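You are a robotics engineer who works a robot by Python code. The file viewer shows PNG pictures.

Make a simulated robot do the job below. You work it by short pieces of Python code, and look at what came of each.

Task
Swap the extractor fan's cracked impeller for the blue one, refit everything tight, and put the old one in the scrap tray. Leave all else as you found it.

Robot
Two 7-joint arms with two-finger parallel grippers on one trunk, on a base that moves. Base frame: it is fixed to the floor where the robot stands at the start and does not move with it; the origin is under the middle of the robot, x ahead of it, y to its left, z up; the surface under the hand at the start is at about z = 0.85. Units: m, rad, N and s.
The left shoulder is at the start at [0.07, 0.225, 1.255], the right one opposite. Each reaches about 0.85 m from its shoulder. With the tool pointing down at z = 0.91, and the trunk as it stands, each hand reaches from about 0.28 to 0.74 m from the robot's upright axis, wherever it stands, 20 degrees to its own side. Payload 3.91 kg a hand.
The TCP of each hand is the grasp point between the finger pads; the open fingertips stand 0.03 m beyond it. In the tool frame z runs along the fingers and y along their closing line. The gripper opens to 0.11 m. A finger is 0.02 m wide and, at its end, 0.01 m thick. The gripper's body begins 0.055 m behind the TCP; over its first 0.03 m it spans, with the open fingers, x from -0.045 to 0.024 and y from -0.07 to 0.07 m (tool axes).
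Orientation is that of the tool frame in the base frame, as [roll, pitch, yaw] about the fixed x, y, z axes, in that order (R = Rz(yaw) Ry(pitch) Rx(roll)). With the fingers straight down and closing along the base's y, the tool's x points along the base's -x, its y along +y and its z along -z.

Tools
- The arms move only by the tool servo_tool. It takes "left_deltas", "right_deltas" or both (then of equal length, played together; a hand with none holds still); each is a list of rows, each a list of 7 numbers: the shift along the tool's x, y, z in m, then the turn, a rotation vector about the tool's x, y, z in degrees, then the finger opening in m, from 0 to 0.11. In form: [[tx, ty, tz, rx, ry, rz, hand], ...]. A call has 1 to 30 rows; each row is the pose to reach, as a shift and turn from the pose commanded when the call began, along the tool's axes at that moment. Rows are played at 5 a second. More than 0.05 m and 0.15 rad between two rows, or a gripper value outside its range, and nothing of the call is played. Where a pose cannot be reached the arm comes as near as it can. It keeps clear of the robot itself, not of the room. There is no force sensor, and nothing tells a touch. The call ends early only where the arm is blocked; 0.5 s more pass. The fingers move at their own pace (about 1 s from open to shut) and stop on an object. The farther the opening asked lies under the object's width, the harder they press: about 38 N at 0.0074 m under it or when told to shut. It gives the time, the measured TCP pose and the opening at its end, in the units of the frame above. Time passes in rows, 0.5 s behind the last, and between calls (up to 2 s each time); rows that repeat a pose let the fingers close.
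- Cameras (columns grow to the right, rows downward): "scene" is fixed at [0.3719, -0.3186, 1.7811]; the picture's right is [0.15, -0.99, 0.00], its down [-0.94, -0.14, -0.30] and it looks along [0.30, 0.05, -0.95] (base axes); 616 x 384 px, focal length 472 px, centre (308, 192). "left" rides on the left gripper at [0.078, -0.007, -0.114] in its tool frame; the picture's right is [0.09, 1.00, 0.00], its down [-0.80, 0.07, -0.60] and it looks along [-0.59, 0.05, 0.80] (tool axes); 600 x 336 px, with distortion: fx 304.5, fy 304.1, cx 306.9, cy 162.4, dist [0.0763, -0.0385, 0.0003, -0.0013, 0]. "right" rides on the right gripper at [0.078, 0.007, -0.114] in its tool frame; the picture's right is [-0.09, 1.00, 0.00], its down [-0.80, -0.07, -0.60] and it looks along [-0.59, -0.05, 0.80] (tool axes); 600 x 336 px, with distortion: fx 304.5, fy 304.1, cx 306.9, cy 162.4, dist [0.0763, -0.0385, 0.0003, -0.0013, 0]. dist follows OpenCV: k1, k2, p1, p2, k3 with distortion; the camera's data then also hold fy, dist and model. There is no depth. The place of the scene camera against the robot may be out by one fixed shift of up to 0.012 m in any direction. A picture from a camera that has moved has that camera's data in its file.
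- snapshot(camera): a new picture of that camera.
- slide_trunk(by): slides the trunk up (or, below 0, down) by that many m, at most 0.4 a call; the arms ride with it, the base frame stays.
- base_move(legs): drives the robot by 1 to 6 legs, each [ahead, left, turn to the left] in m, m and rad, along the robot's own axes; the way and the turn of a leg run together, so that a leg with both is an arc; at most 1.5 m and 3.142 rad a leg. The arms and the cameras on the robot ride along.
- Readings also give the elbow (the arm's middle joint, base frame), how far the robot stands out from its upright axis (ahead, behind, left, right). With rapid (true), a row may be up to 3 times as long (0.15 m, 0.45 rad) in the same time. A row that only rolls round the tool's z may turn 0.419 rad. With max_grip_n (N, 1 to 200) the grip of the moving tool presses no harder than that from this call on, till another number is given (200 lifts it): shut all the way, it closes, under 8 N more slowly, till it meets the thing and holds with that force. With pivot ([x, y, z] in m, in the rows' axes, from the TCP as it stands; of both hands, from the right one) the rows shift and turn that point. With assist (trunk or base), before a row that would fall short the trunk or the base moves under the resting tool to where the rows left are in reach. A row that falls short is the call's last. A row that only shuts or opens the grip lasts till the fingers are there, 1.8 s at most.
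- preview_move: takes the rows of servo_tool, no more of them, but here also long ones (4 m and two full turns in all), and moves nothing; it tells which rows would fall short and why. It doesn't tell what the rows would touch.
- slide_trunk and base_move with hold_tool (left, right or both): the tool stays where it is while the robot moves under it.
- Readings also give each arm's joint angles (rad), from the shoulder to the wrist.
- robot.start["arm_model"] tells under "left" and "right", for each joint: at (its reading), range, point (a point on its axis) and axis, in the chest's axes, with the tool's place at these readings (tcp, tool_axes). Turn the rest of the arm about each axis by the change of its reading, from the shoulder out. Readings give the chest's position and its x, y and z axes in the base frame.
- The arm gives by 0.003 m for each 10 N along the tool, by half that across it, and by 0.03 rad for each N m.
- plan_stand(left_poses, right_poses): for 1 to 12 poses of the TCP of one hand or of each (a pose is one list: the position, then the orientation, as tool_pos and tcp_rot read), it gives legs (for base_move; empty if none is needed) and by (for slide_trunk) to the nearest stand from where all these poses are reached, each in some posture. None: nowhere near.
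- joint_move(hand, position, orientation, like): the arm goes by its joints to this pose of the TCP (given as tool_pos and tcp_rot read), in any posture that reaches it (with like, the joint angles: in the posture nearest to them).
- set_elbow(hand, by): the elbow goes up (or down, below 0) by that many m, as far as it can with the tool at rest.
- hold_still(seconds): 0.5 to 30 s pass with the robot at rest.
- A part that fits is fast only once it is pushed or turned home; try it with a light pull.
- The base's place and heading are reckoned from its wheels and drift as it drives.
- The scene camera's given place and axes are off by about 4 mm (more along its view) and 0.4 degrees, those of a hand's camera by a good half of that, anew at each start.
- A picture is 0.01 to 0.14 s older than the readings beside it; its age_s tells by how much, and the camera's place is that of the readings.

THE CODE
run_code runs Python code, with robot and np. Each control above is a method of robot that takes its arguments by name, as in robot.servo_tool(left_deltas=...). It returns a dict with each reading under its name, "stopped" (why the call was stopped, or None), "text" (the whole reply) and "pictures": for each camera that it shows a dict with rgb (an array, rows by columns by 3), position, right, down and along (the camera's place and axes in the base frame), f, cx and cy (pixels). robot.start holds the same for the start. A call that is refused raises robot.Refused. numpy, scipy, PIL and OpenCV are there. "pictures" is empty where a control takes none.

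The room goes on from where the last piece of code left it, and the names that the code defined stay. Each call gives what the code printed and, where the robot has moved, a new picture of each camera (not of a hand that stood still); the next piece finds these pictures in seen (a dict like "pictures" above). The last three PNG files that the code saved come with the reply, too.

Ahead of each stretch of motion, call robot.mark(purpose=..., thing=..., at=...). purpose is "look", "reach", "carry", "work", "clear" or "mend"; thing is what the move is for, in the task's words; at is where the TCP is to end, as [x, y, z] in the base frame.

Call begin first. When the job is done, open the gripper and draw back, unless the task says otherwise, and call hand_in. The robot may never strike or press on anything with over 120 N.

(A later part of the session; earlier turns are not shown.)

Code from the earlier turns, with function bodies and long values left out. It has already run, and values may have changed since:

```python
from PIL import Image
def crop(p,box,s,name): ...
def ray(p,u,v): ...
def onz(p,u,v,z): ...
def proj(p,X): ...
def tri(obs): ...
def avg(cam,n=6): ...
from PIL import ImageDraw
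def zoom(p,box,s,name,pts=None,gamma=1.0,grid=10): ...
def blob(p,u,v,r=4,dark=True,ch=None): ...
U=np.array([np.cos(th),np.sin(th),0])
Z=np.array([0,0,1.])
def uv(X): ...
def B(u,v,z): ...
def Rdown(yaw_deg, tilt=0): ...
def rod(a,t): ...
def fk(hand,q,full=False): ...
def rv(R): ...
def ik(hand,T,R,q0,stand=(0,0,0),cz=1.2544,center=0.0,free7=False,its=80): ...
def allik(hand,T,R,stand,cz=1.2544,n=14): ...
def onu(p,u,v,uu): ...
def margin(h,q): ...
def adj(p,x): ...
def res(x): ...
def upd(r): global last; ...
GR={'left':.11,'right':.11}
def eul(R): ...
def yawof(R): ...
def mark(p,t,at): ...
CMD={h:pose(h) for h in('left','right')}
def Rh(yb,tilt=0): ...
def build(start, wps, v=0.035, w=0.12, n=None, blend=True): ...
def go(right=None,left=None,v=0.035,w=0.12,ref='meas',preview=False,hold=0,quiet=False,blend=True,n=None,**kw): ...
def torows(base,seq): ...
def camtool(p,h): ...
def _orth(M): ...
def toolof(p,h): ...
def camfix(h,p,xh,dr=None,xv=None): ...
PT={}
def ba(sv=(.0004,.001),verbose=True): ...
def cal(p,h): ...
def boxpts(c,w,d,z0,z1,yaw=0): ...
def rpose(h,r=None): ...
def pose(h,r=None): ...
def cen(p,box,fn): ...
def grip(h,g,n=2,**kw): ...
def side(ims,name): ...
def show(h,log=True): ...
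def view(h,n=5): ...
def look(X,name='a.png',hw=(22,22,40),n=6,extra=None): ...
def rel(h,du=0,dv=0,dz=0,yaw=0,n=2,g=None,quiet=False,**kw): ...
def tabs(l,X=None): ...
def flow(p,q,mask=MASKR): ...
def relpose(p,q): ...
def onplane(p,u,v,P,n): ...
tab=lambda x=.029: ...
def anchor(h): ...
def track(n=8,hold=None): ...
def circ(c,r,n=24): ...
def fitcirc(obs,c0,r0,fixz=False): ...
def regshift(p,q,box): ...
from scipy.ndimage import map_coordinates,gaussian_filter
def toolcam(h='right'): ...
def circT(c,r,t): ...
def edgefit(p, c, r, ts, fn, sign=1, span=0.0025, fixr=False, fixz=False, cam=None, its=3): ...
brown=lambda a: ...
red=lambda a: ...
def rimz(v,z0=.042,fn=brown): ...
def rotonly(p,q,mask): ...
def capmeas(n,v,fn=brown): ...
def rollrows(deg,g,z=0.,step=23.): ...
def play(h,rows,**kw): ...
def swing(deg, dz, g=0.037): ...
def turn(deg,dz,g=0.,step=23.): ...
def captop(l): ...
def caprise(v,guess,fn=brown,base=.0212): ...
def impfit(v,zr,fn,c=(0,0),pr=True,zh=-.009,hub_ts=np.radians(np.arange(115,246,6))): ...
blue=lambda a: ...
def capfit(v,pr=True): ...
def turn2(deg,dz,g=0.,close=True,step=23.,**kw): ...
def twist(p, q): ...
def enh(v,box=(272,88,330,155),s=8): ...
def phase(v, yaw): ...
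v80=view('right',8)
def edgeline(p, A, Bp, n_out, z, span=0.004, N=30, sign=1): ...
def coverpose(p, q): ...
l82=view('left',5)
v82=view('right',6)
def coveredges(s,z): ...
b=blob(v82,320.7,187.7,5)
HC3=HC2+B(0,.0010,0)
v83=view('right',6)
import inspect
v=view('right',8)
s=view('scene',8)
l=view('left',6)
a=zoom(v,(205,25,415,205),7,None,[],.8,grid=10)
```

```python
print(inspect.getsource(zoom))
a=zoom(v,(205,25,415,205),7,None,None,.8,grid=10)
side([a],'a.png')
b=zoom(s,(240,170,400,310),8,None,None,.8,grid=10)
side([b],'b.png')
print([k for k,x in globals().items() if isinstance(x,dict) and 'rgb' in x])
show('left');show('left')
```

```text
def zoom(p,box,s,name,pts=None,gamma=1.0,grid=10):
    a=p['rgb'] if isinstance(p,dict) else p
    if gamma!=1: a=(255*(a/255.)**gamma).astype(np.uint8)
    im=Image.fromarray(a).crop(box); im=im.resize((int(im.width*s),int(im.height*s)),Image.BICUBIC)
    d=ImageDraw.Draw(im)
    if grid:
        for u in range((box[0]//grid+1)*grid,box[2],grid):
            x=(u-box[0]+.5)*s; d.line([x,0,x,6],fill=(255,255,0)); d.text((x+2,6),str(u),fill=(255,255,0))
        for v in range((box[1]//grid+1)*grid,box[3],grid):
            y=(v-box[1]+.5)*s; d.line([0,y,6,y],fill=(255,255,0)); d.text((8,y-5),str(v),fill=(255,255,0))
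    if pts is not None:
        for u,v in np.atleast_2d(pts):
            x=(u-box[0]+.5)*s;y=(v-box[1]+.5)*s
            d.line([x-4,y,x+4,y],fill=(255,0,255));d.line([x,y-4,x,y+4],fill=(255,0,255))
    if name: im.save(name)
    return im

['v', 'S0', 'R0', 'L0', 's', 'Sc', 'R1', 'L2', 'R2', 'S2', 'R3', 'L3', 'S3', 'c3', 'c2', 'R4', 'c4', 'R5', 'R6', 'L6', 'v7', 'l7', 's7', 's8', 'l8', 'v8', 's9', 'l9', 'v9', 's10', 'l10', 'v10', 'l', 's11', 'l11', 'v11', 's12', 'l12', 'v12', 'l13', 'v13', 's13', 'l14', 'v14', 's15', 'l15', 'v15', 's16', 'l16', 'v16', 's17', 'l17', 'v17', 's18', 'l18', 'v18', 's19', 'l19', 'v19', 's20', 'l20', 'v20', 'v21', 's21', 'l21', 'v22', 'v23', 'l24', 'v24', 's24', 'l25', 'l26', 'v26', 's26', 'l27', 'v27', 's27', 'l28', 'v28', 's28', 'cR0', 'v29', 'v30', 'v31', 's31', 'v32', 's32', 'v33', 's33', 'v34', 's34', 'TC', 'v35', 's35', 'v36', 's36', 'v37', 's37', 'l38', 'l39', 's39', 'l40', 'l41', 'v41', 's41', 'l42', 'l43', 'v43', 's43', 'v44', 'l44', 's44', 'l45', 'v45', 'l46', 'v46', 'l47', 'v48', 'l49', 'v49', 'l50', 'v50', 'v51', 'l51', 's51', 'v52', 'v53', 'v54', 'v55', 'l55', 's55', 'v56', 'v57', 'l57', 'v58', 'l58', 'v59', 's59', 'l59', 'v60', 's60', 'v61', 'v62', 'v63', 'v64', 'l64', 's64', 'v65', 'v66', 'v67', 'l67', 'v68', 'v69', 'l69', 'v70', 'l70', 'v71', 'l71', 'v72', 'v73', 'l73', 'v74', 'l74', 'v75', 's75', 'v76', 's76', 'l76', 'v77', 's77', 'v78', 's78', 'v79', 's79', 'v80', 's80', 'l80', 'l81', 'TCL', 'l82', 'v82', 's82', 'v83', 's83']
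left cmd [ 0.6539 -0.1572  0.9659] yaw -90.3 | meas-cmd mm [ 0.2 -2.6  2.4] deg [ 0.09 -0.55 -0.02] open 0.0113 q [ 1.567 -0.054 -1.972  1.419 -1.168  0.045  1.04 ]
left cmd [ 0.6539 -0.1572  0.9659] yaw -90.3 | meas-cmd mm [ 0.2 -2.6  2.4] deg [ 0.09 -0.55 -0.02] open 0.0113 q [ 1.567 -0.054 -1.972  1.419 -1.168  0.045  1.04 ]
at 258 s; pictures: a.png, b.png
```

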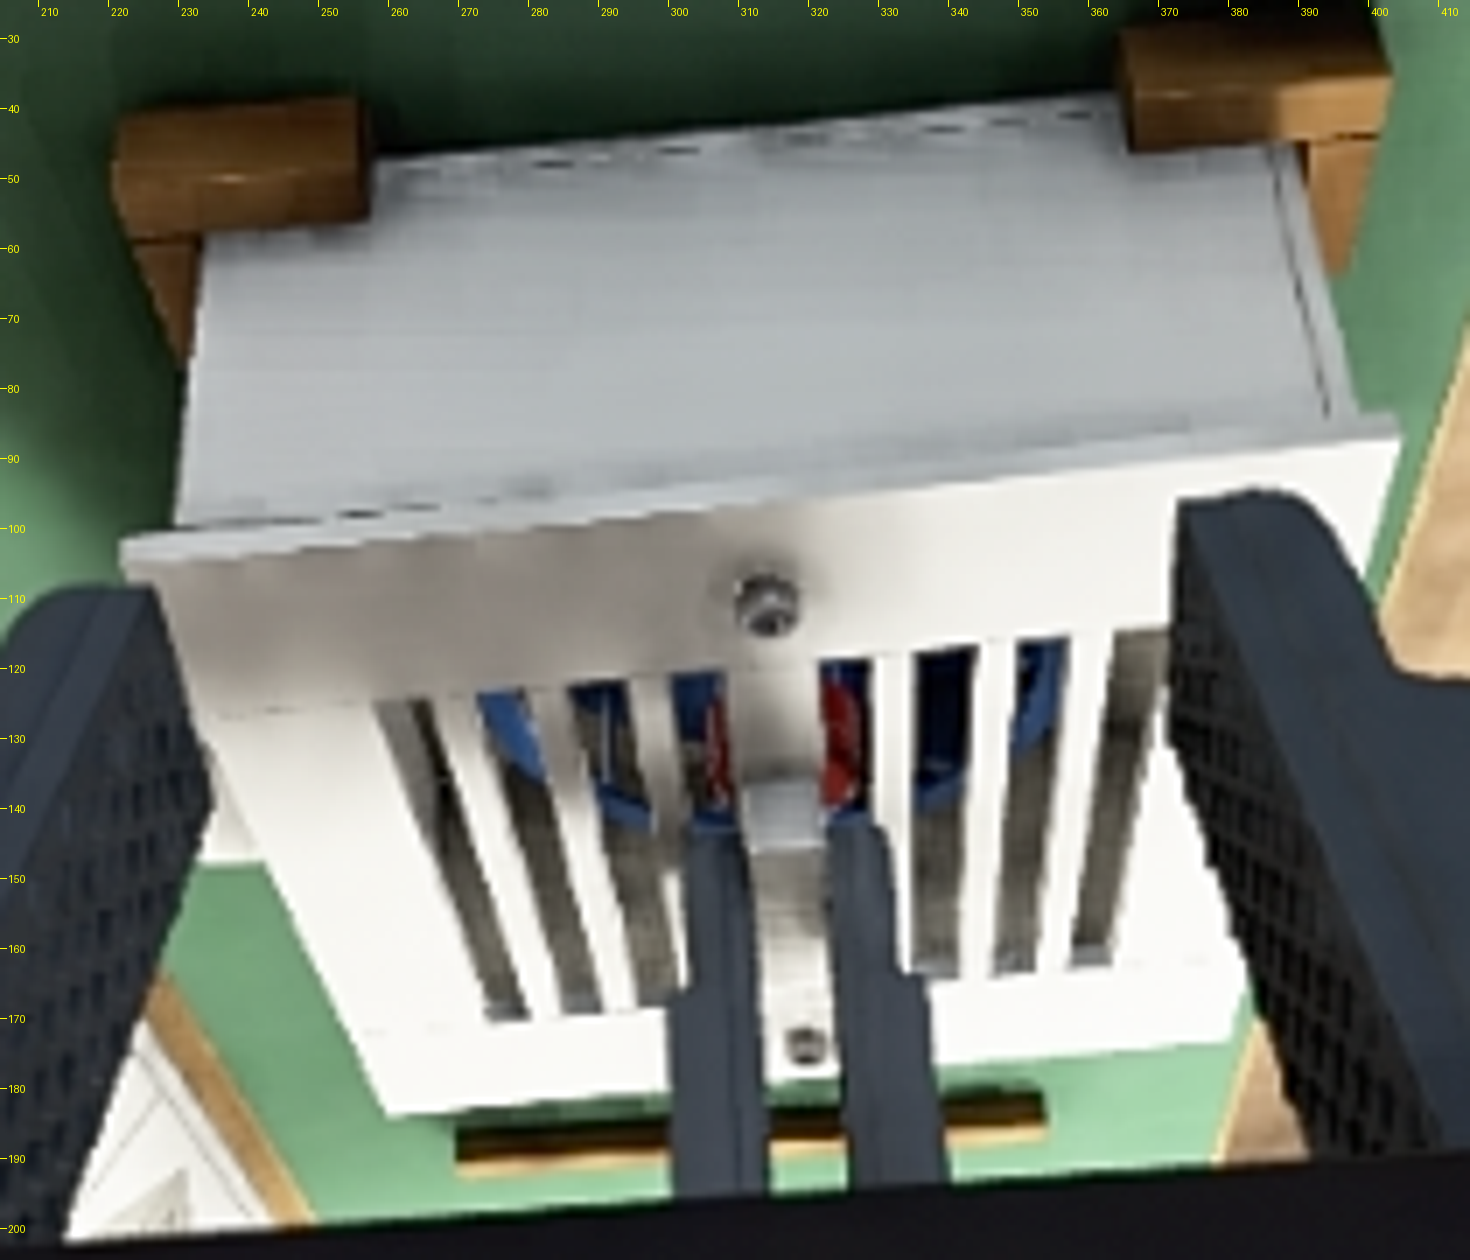

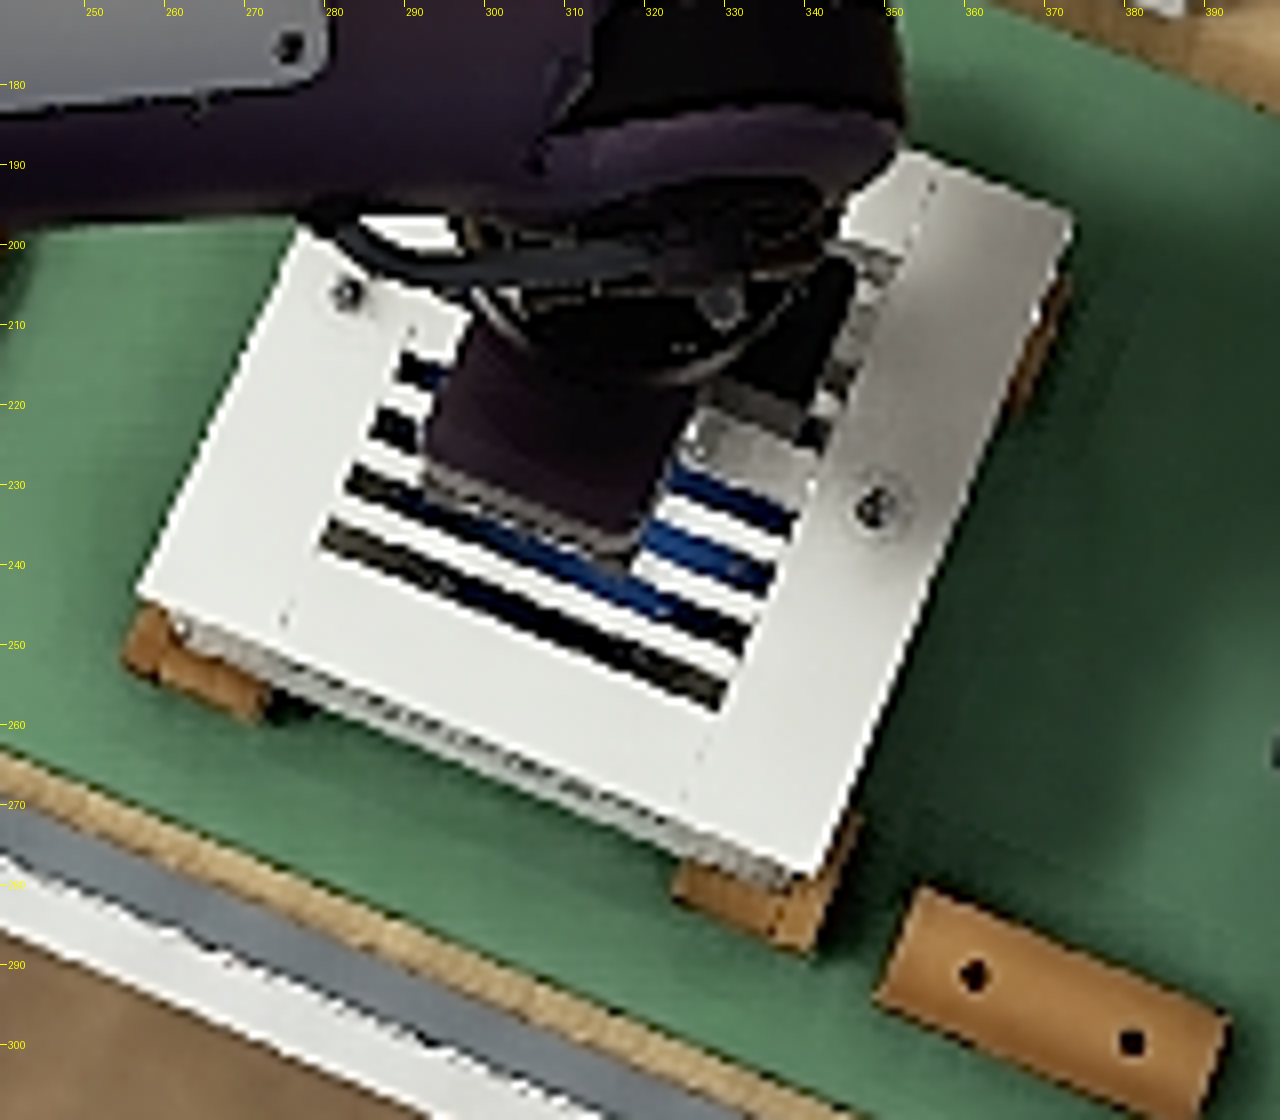

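```python
for nm in ('S0','s7','s8','s9','s10','s11','s12','s13','s15','s16','s17','s18','s19','s20','s21','s24','s26','s27','s28','s82','s83','s'):
    try:
        print(nm,end=' ');coveredges(globals()[nm],.9335)
    except Exception as e: print('err',e)
print({k:np.round(uv(x),4) for k,x in PT.items() if np.shape(x)==(3,)})
```

```text
S0 code91:7: RuntimeWarning: invalid value encountered in scalar divide
  w=np.clip(g-.5*g[k],0,None);w[np.abs(np.arange(41)-k)>10]=0;out.append((ds*w).sum()/w.sum())
err Residuals are not finite in the initial point.
s7 left [ 0.75 -0.24] right [0.07 0.22] back [0.14 0.07] front [0.12 0.22]  -> v 0.34  u 0.01
s8 left [ 0.75 -0.23] right [0.07 0.19] back [ 2.75 -1.19] front [0.12 0.22]  -> v 0.34  u 1.31
s9 left [ 0.75 -0.23] right [0.15 0.39] back [ 0.21 -0.73] front [0.12 0.22]  -> v 0.30  u 0.05
s10 left [ 0.75 -0.24] right [-0.02  0.09] back [ 1.49 -6.33] front [0.12 0.22]  -> v 0.38  u 0.69
s11 left [ 0.75 -0.24] right [-0.01  0.07] back [ 0.85 -5.72] front [0.12 0.23]  -> v 0.38  u 0.36
s12 left [ 0.74 -0.22] right [0.13 0.33] back [0.64 5.04] front [0.13 0.23]  -> v 0.30  u 0.25
s13 left [0.49 0.  ] right [ 0.28 -0.1 ] back [0.46 0.2 ] front [-0.02  0.02]  -> v 0.10  u 0.24
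s15 left [ 0.51 -0.  ] right [ 0.28 -0.1 ] back [0.46 0.2 ] front [-0.02  0.02]  -> v 0.11  u 0.24
s16 left [ 0.47 -0.08] right [ 0.29 -0.06] back [0.46 0.18] front [-0.03  0.04]  -> v 0.09  u 0.25
s17 left [0.55 0.04] right [ 0.21 -0.08] back [0.49 0.18] front [-0.09  0.07]  -> v 0.17  u 0.29
s18 left [0.61 0.05] right [ 0.16 -0.11] back [0.44 0.12] front [-0.16  0.12]  -> v 0.22  u 0.30
s19 err Residuals are not finite in the initial point.
s20 err Residuals are not finite in the initial point.
s21 left [0.63 0.05] right [ 0.11 -0.05] back [ 0.8 -0.3] front [-0.19  0.05]  -> v 0.26  u 0.50
s24 left [0.83 0.06] right [ 0.03 -0.04] back [ 0.74 -0.64] front [-0.09 -0.03]  -> v 0.40  u 0.41
s26 left [ 0.96 -0.25] right [-0.04  0.24] back [ 0.65 -0.39] front [-0.44  0.09]  -> v 0.50  u 0.55
s27 left [ 1.83 -0.17] right [0.61 0.01] back [3.37 0.02] front [-1.49 -0.06]  -> v 0.61  u 2.43
s28 left [-3.63  0.02] right [-3.62  0.03] back [-3.78  0.01] front [-1.03  0.31]  -> v -0.00  u -1.38
s82 left [ 3.65 -0.03] right [1.57 0.36] back [ 2.23 -6.6 ] front [-1.25  0.02]  -> v 1.04  u 1.74
s83 left [ 2.25 -0.2 ] right [0.02 0.36] back [ 3.04 -0.47] front [-1.46  0.17]  -> v 1.12  u 2.25
s left [1.08 0.39] right [0.35 0.05] back [ 3.25 -0.21] front [-1.3   0.12]  -> v 0.37  u 2.27
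{'screwL': array([ 0.6544, -0.0931,  0.9358]), 'screwR': array([ 0.6534, -0.2244,  0.9352]), 'holeL': array([ 0.573 , -0.2876,  0.8705]), 'holeR': array([ 0.5726, -0.3274,  0.8704]), 'hub': array([ 0.7227, -0.3589,  0.8914]), 'cFL': array([ 0.5711, -0.0751,  0.9333]), 'cBL': array([ 0.7382, -0.0757,  0.9321]), 'cBR': array([ 0.7369, -0.2432,  0.9335]), 'cFR': array([ 0.5691, -0.2421,  0.9331]), 'matFL': array([0.5379, 0.166 , 0.8521]), 'matBL': array([0.8205, 0.1671, 0.8476]), 'matFR': array([ 0.5338, -0.545 ,  0.8466]), 'gtop': array([ 0.9836, -0.4834,  1.0744]), 'ytop': array([ 0.9888, -0.3962,  1.0443]), 'yhole': array([ 0.9851, -0.3984,  0.9197]), 'ghole': array([ 0.9836, -0.4826,  0.9208]), 'swLR': array([ 1.0375, -0.2561,  1.0998])}
at 258 s; pictures: none, as the robot has not moved
```

```python
ims=[zoom(p,(296,92,332,128),14,None,None,.8,grid=5) for p in (v83,v)]+[zoom(p,(308,164,332,188),21,None,None,.8,grid=5) for p in (v83,v)]
side(ims,'a.png')
ims=[zoom(p,(212,82,262,122),14,None,None,.8,grid=5) for p in (v83,v)]
side(ims,'b.png')
ims=[zoom(p,(362,68,412,108),14,None,None,.8,grid=5) for p in (v83,v)]
side(ims,'c.png')
print(regshift(v83,v,(215,30,410,75)))
coverpose(l82,l)
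print(uv(v['position']),uv(v83['position']))
```

```text
(array([-0.7 , -0.43]), 0.996)
grille shift mm [ 0.07  0.32 -0.17] turn z,y deg [-0.15 -0.06] 0.034
[ 0.6481 -0.4537  1.128 ] [ 0.6499 -0.4535  1.1271]
at 258 s; pictures: b.png, c.png
```

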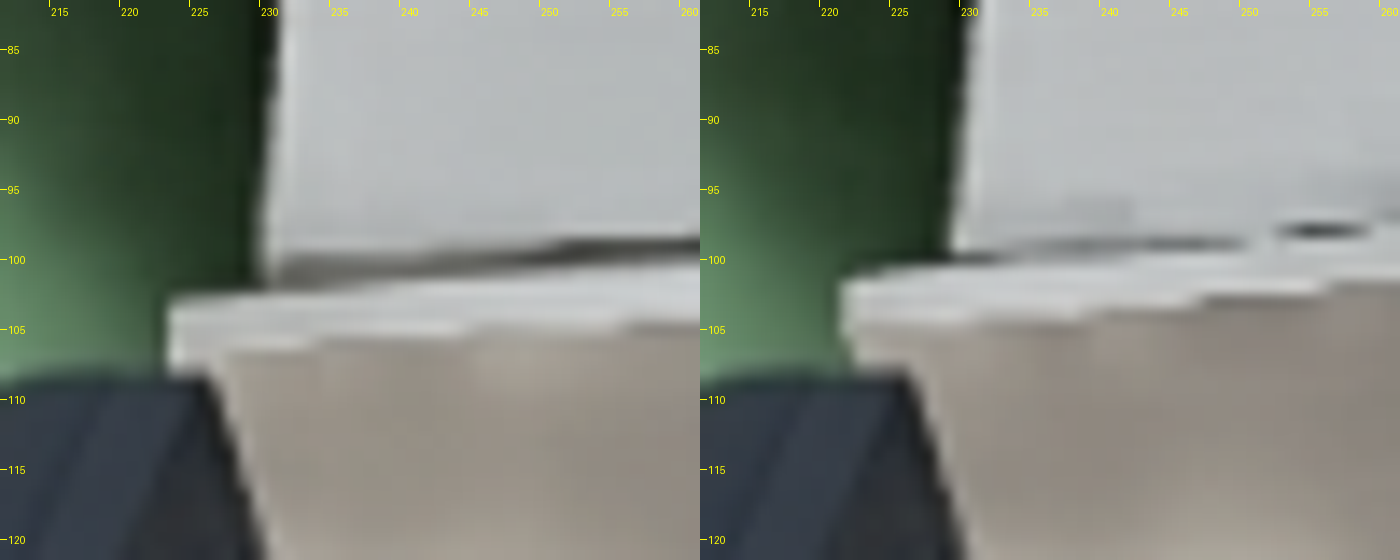

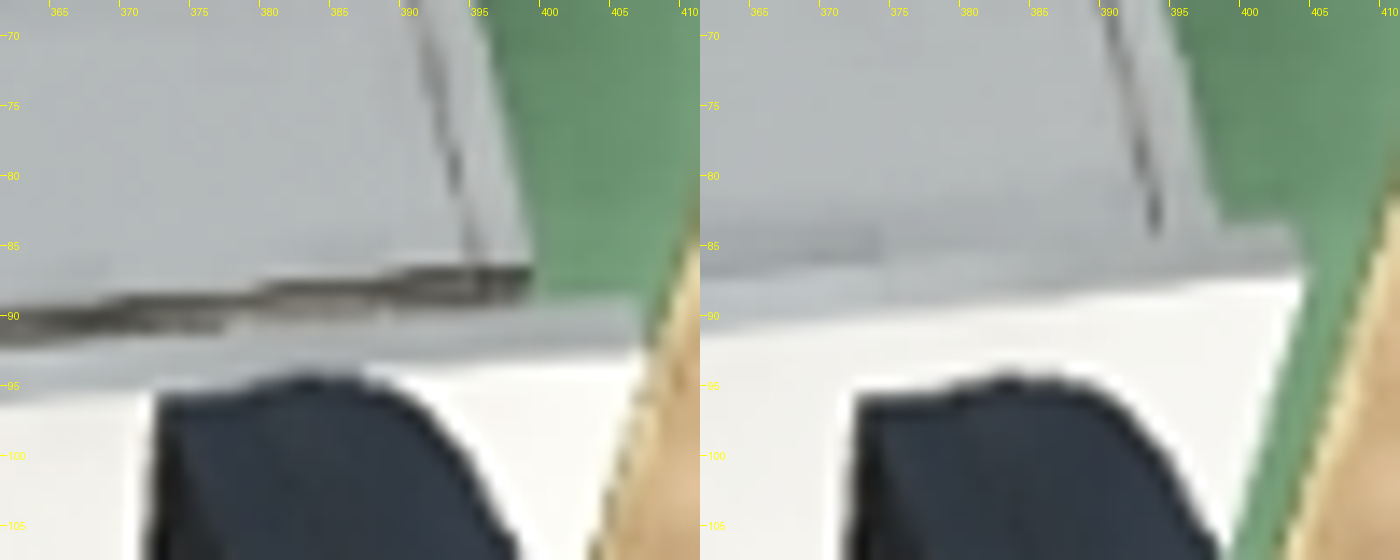

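```python
def sheet(names,name,cols=3,sc=1):
    ims=[]
    for n_ in names:
        im=Image.fromarray(globals()[n_]['rgb']).resize((600,336)); ImageDraw.Draw(im).text((4,4),n_,fill=(255,255,0)); ims.append(im)
    W=Image.new('RGB',(600*cols,336*((len(ims)+cols-1)//cols)))
    for i,im in enumerate(ims): W.paste(im,(600*(i%cols),336*(i//cols)))
    W.save(name)
sheet(['l24','l25','l26','l27','l28','v24','v26','v27','v28'],'a.png')
sheet(['v29','v30','v31','l38','l39','l40','v78','v79','v80'],'b.png')
sheet(['l80','l81','l82','v82','v83','s82','s80','s79','s28'],'c.png')
```

```text
at 258 s; pictures: a.png, b.png, c.png
```

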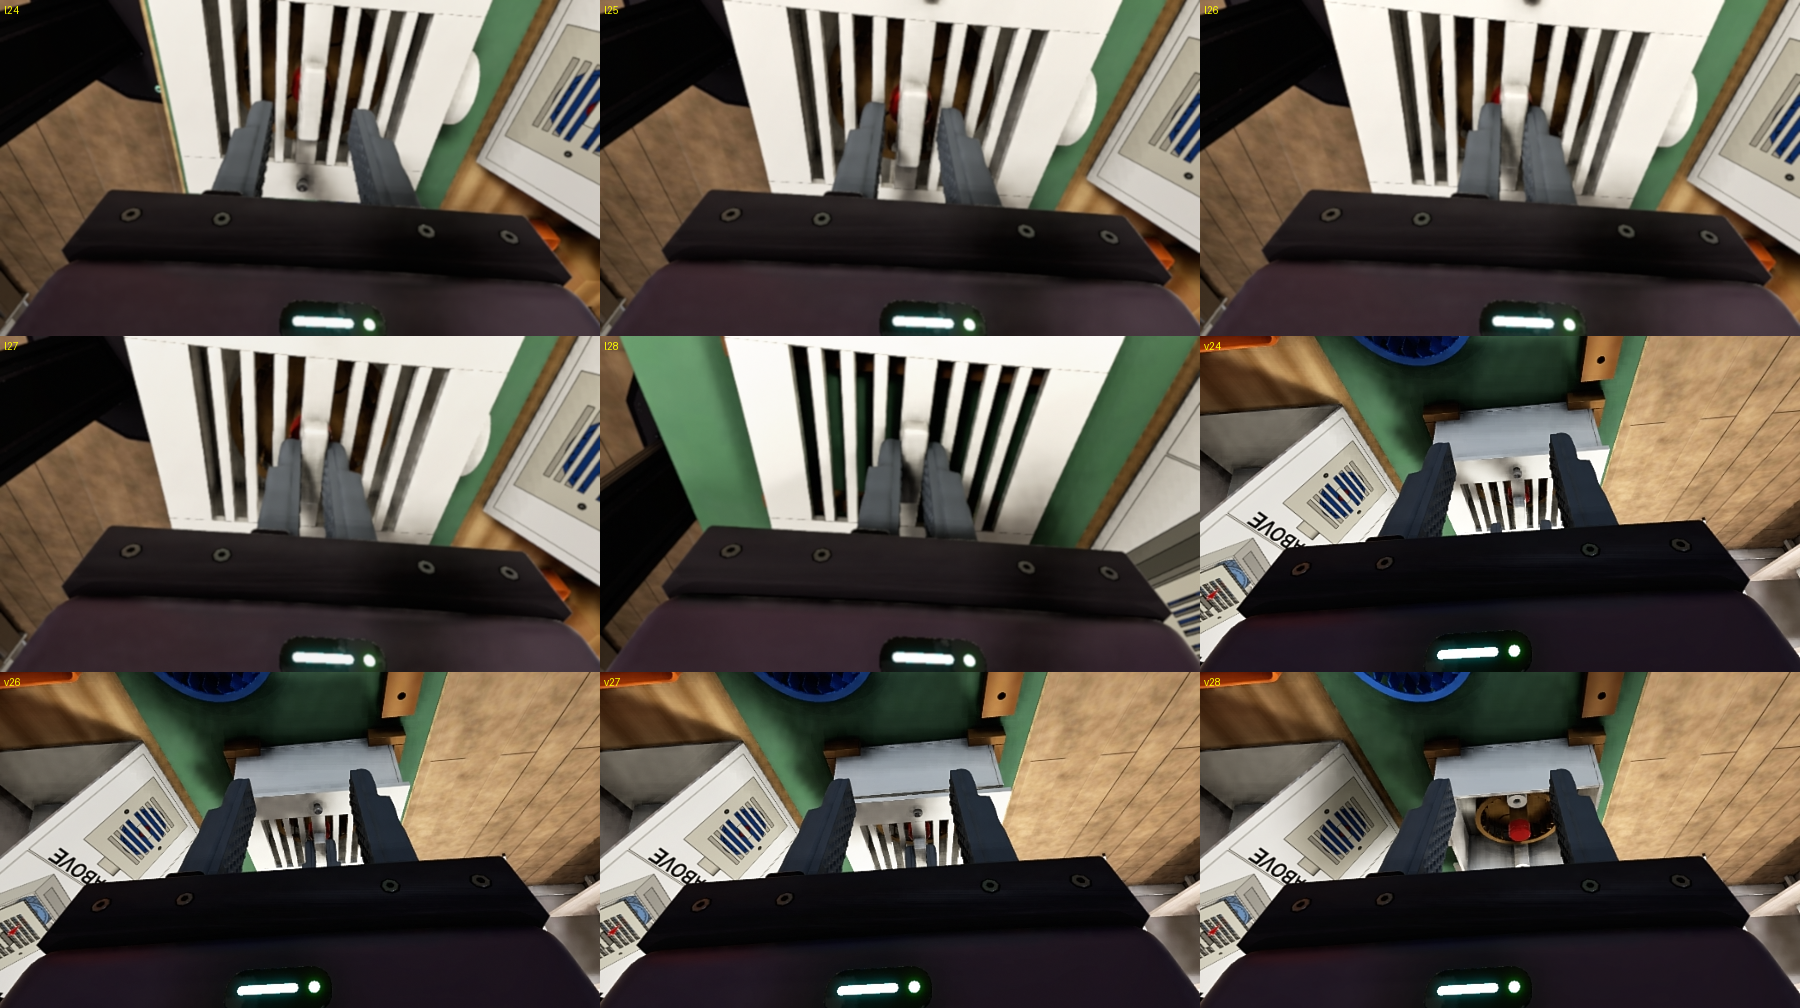

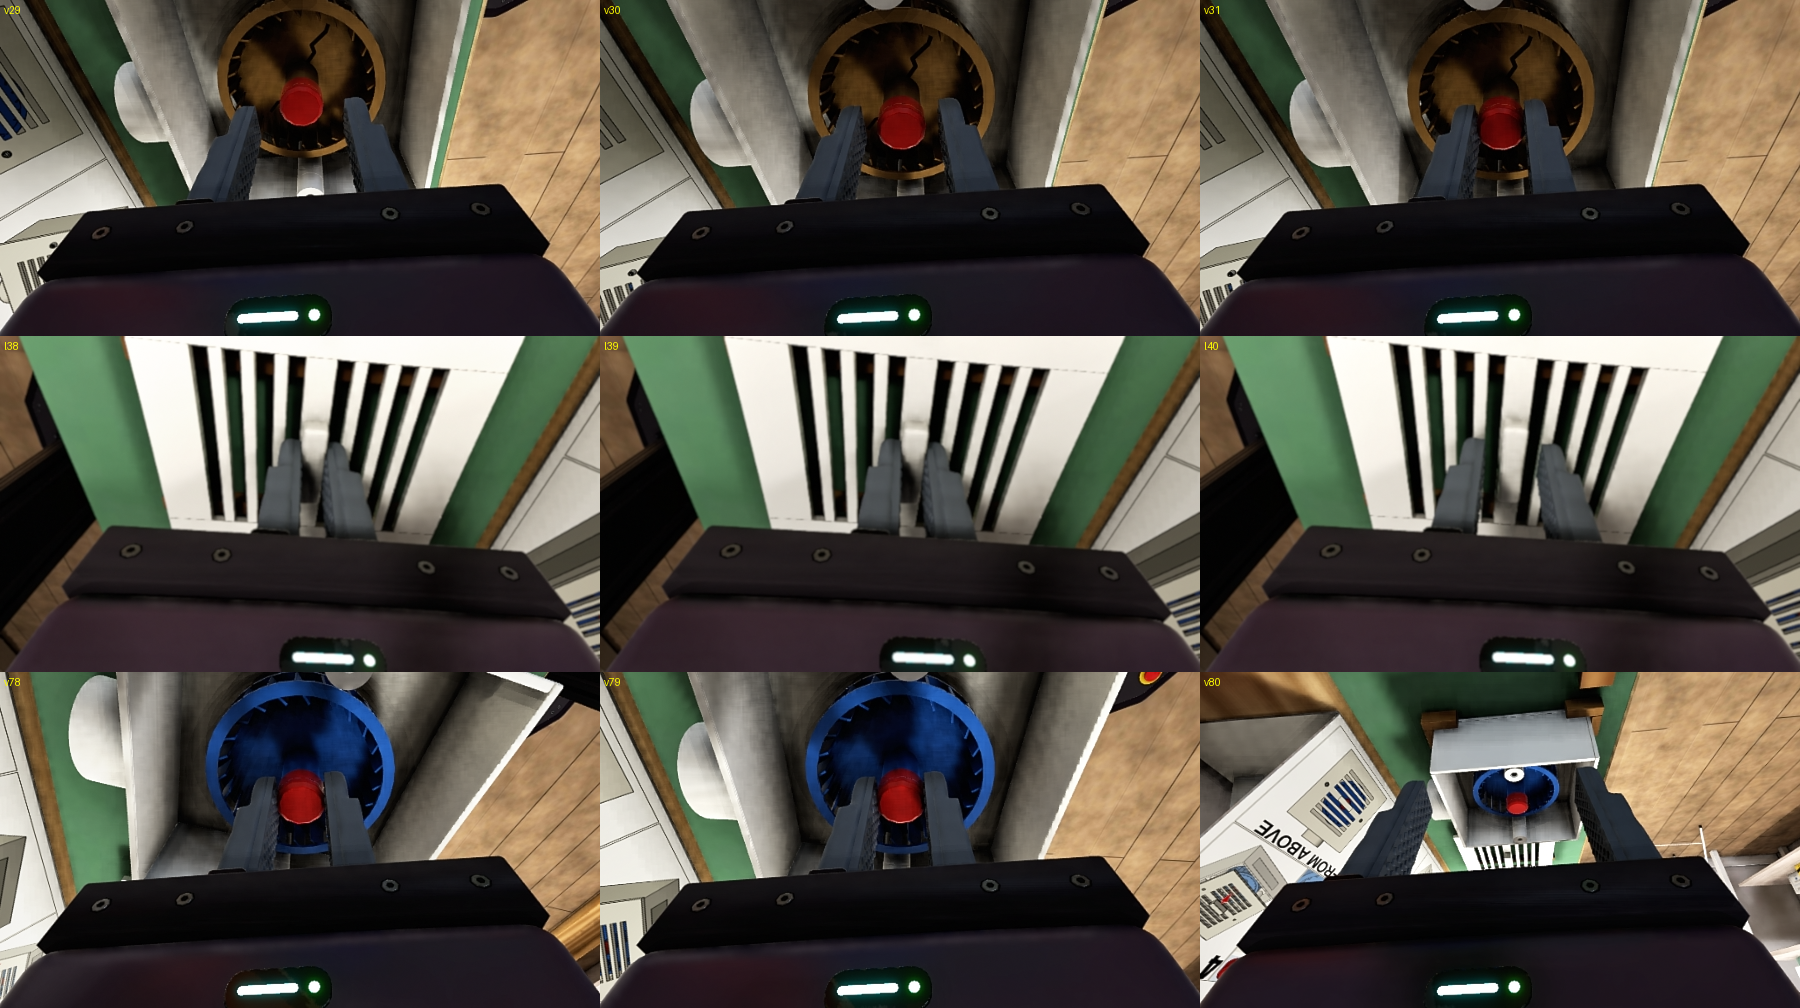

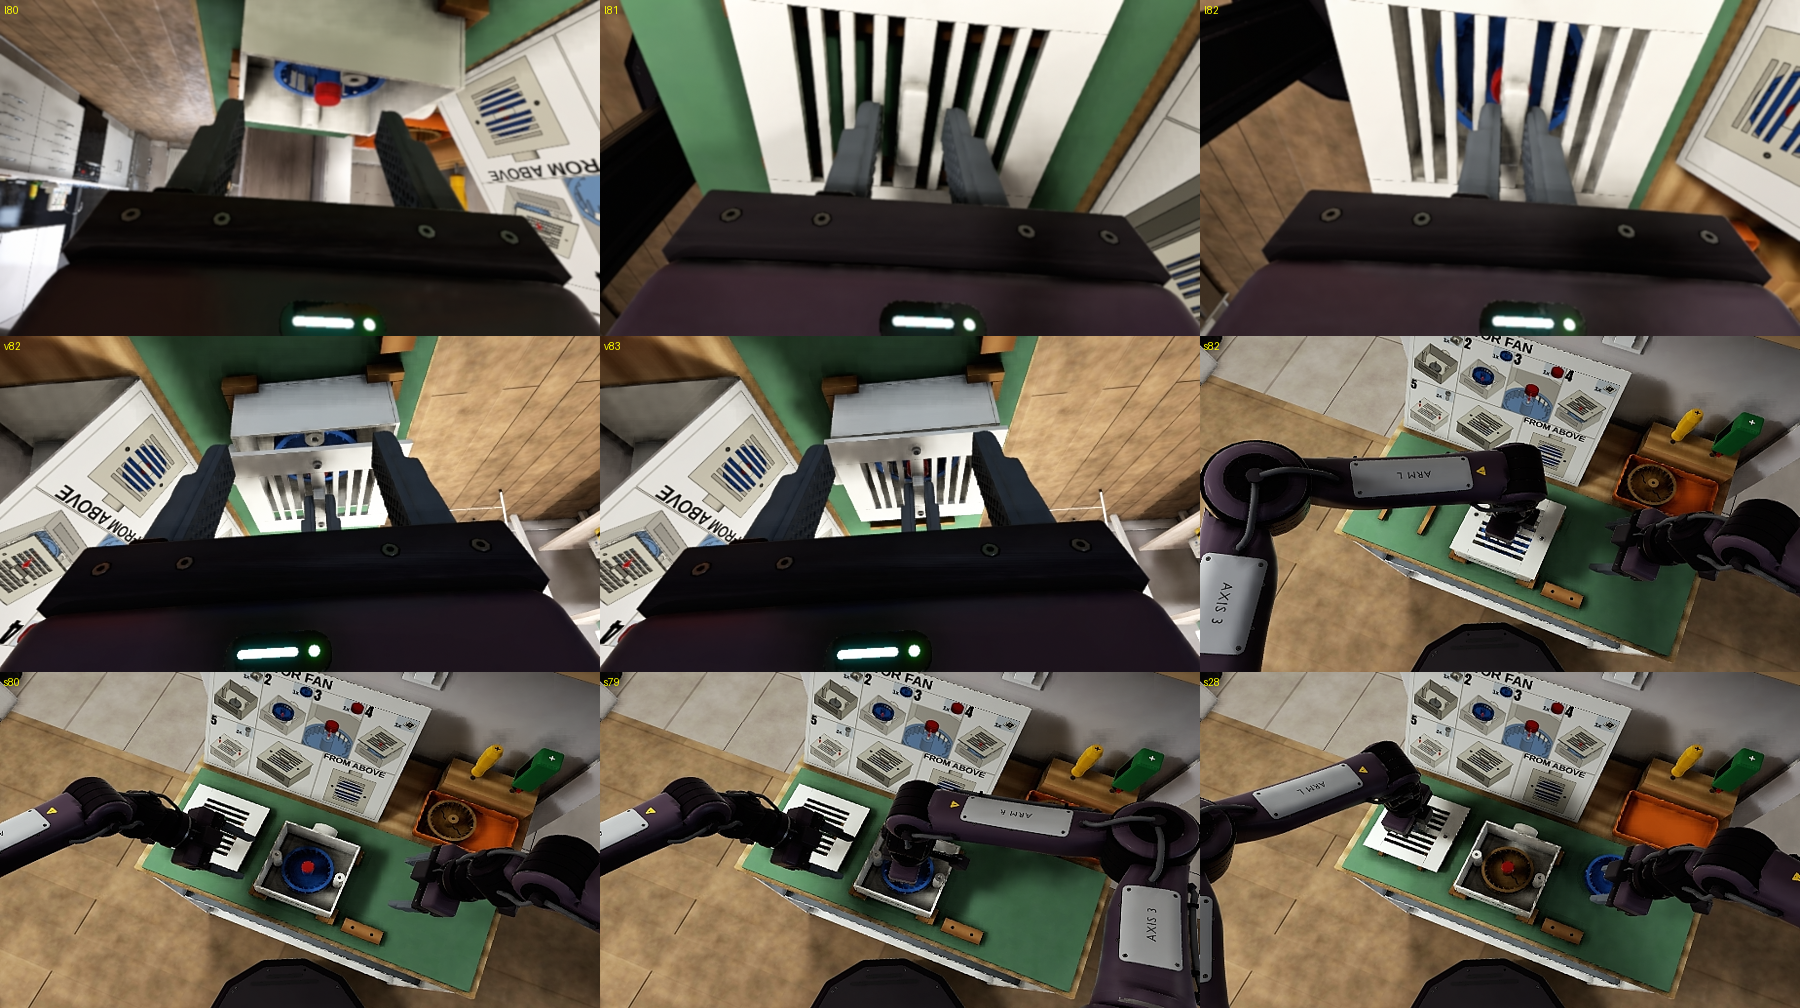

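```python
v84,s84,l84=v,s,l
T,R=CMD['left']
mark('carry','grille',T+B(-.0012,0,0))
go(left=[(T+B(-.0004,0,.0025),R),(T+B(-.0013,0,.0025),R),(T+B(-.0013,0,0),R)],ref='cmd',n=5,blend=False,hold=1)
v=view('right',8); s=view('scene',8); l=view('left',6)
coveredges(s,.9335)
side([zoom(v,(205,25,415,205),7,None,None,.8,grid=10)],'a.png')
```

```text
t 259.7 6 rows
left cmd [ 0.6526 -0.1572  0.9659] yaw -90.3 | meas-cmd mm [ 1.  -2.5  2.4] deg [ 0.09 -0.53 -0.1 ] open 0.0113 q [ 1.569 -0.054 -1.981  1.424 -1.159  0.047  1.044]
left [1.16 0.3 ] right [0.15 0.27] back [2.72 0.27] front [-0.78  0.08]  -> v 0.50  u 1.75
at 260 s; pictures: scene, a.png
```

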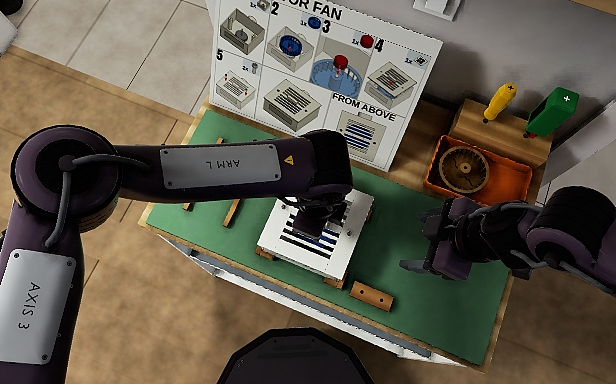

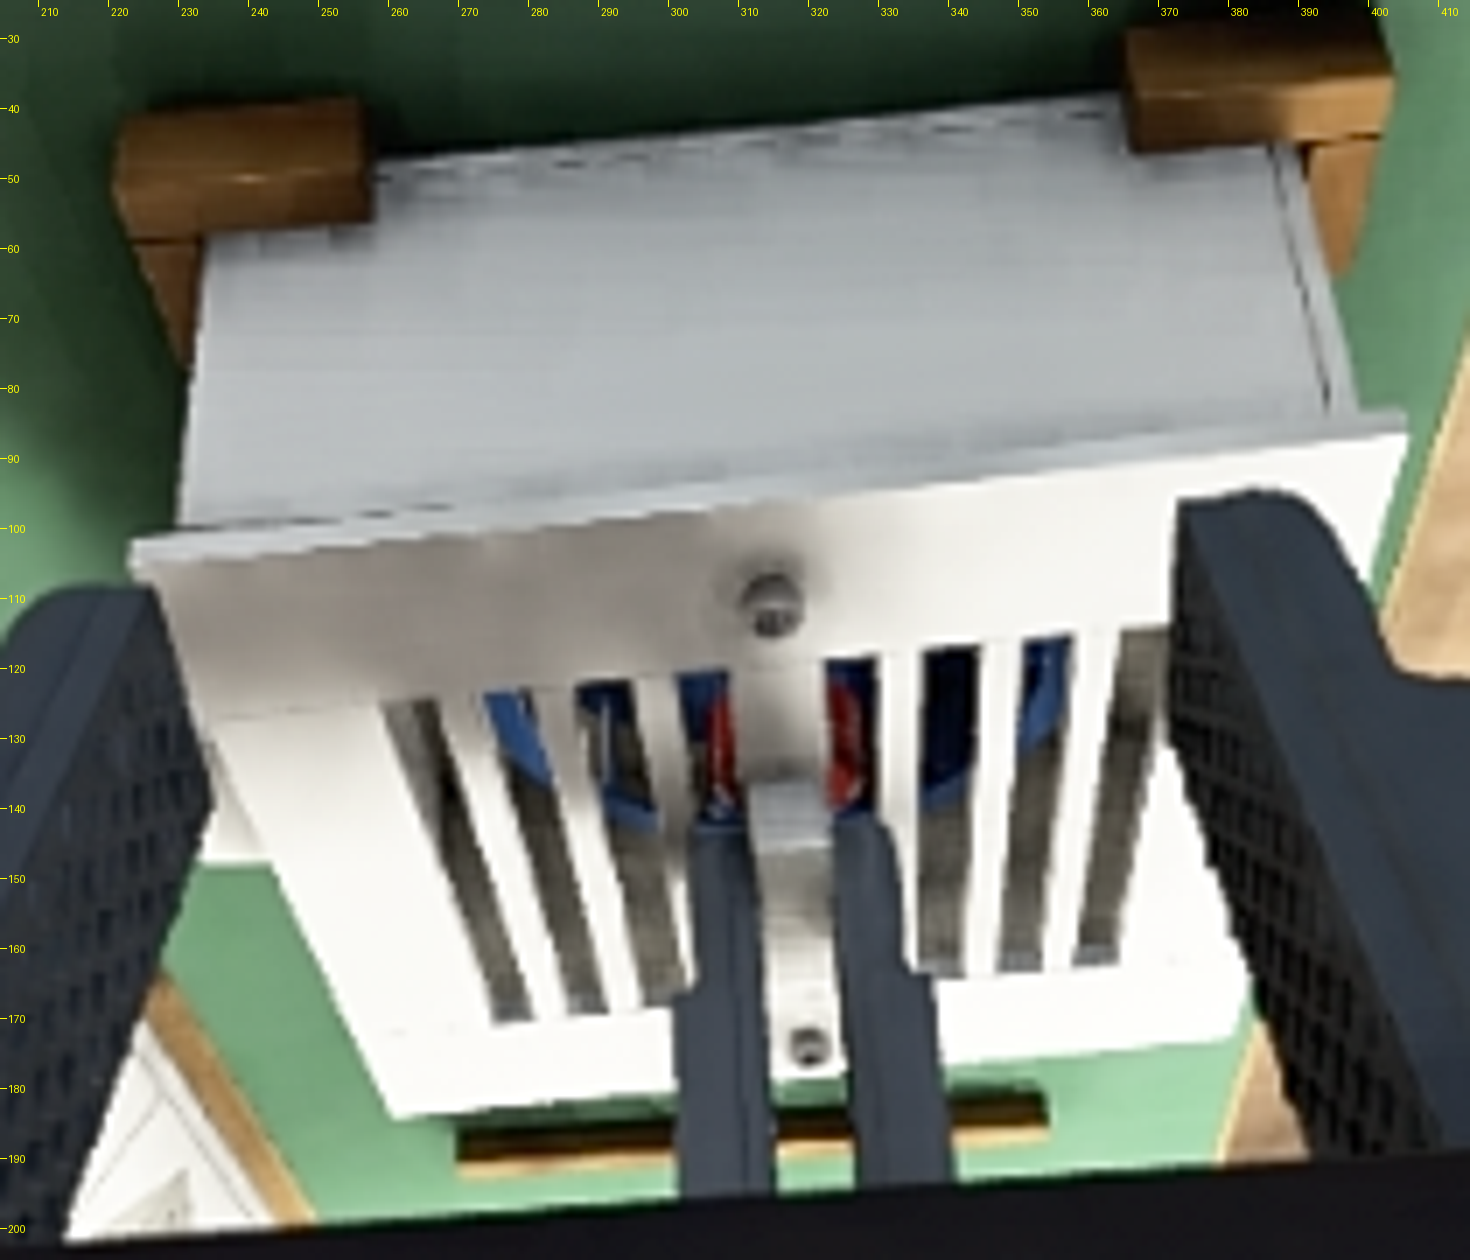

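```python
v85,s85,l85=v,s,l
def ortho(p,origin,ex,ey,w,h,res=.0002,gamma=.8):
    xs=np.arange(0,w,res);ys=np.arange(0,h,res);X=origin+xs[None,:,None]*ex+ys[:,None,None]*ey
    P=proj(p,X.reshape(-1,3)).reshape(len(ys),len(xs),2)
    im=np.stack([map_coordinates(p['rgb'][...,c].astype(float),[P[...,1],P[...,0]],order=3) for c in range(3)],-1).clip(0,255)
    return Image.fromarray((255*(im/255)**gamma).astype(np.uint8))
rows=[]
for nm in ('v24','v26','v82','v83','v84','v85'):
    p=globals()[nm]
    im=ortho(p,B(.76,-.2375,.95),-U,-Z,.21,.1,res=.00025);ImageDraw.Draw(im).text((4,4),nm,fill=(255,255,0));rows.append(im)
W=Image.new('RGB',(840*2,400*3))
for i,im in enumerate(rows):W.paste(im,(840*(i%2),400*(i//2)))
W.save('a.png')
side([zoom(v82,(205,25,425,205),7,None,None,.8,grid=10)],'b.png')
side([zoom(v80,(205,25,425,205),7,None,None,.8,grid=10)],'c.png')
```

```text
at 260 s; pictures: a.png, b.png, c.png
```

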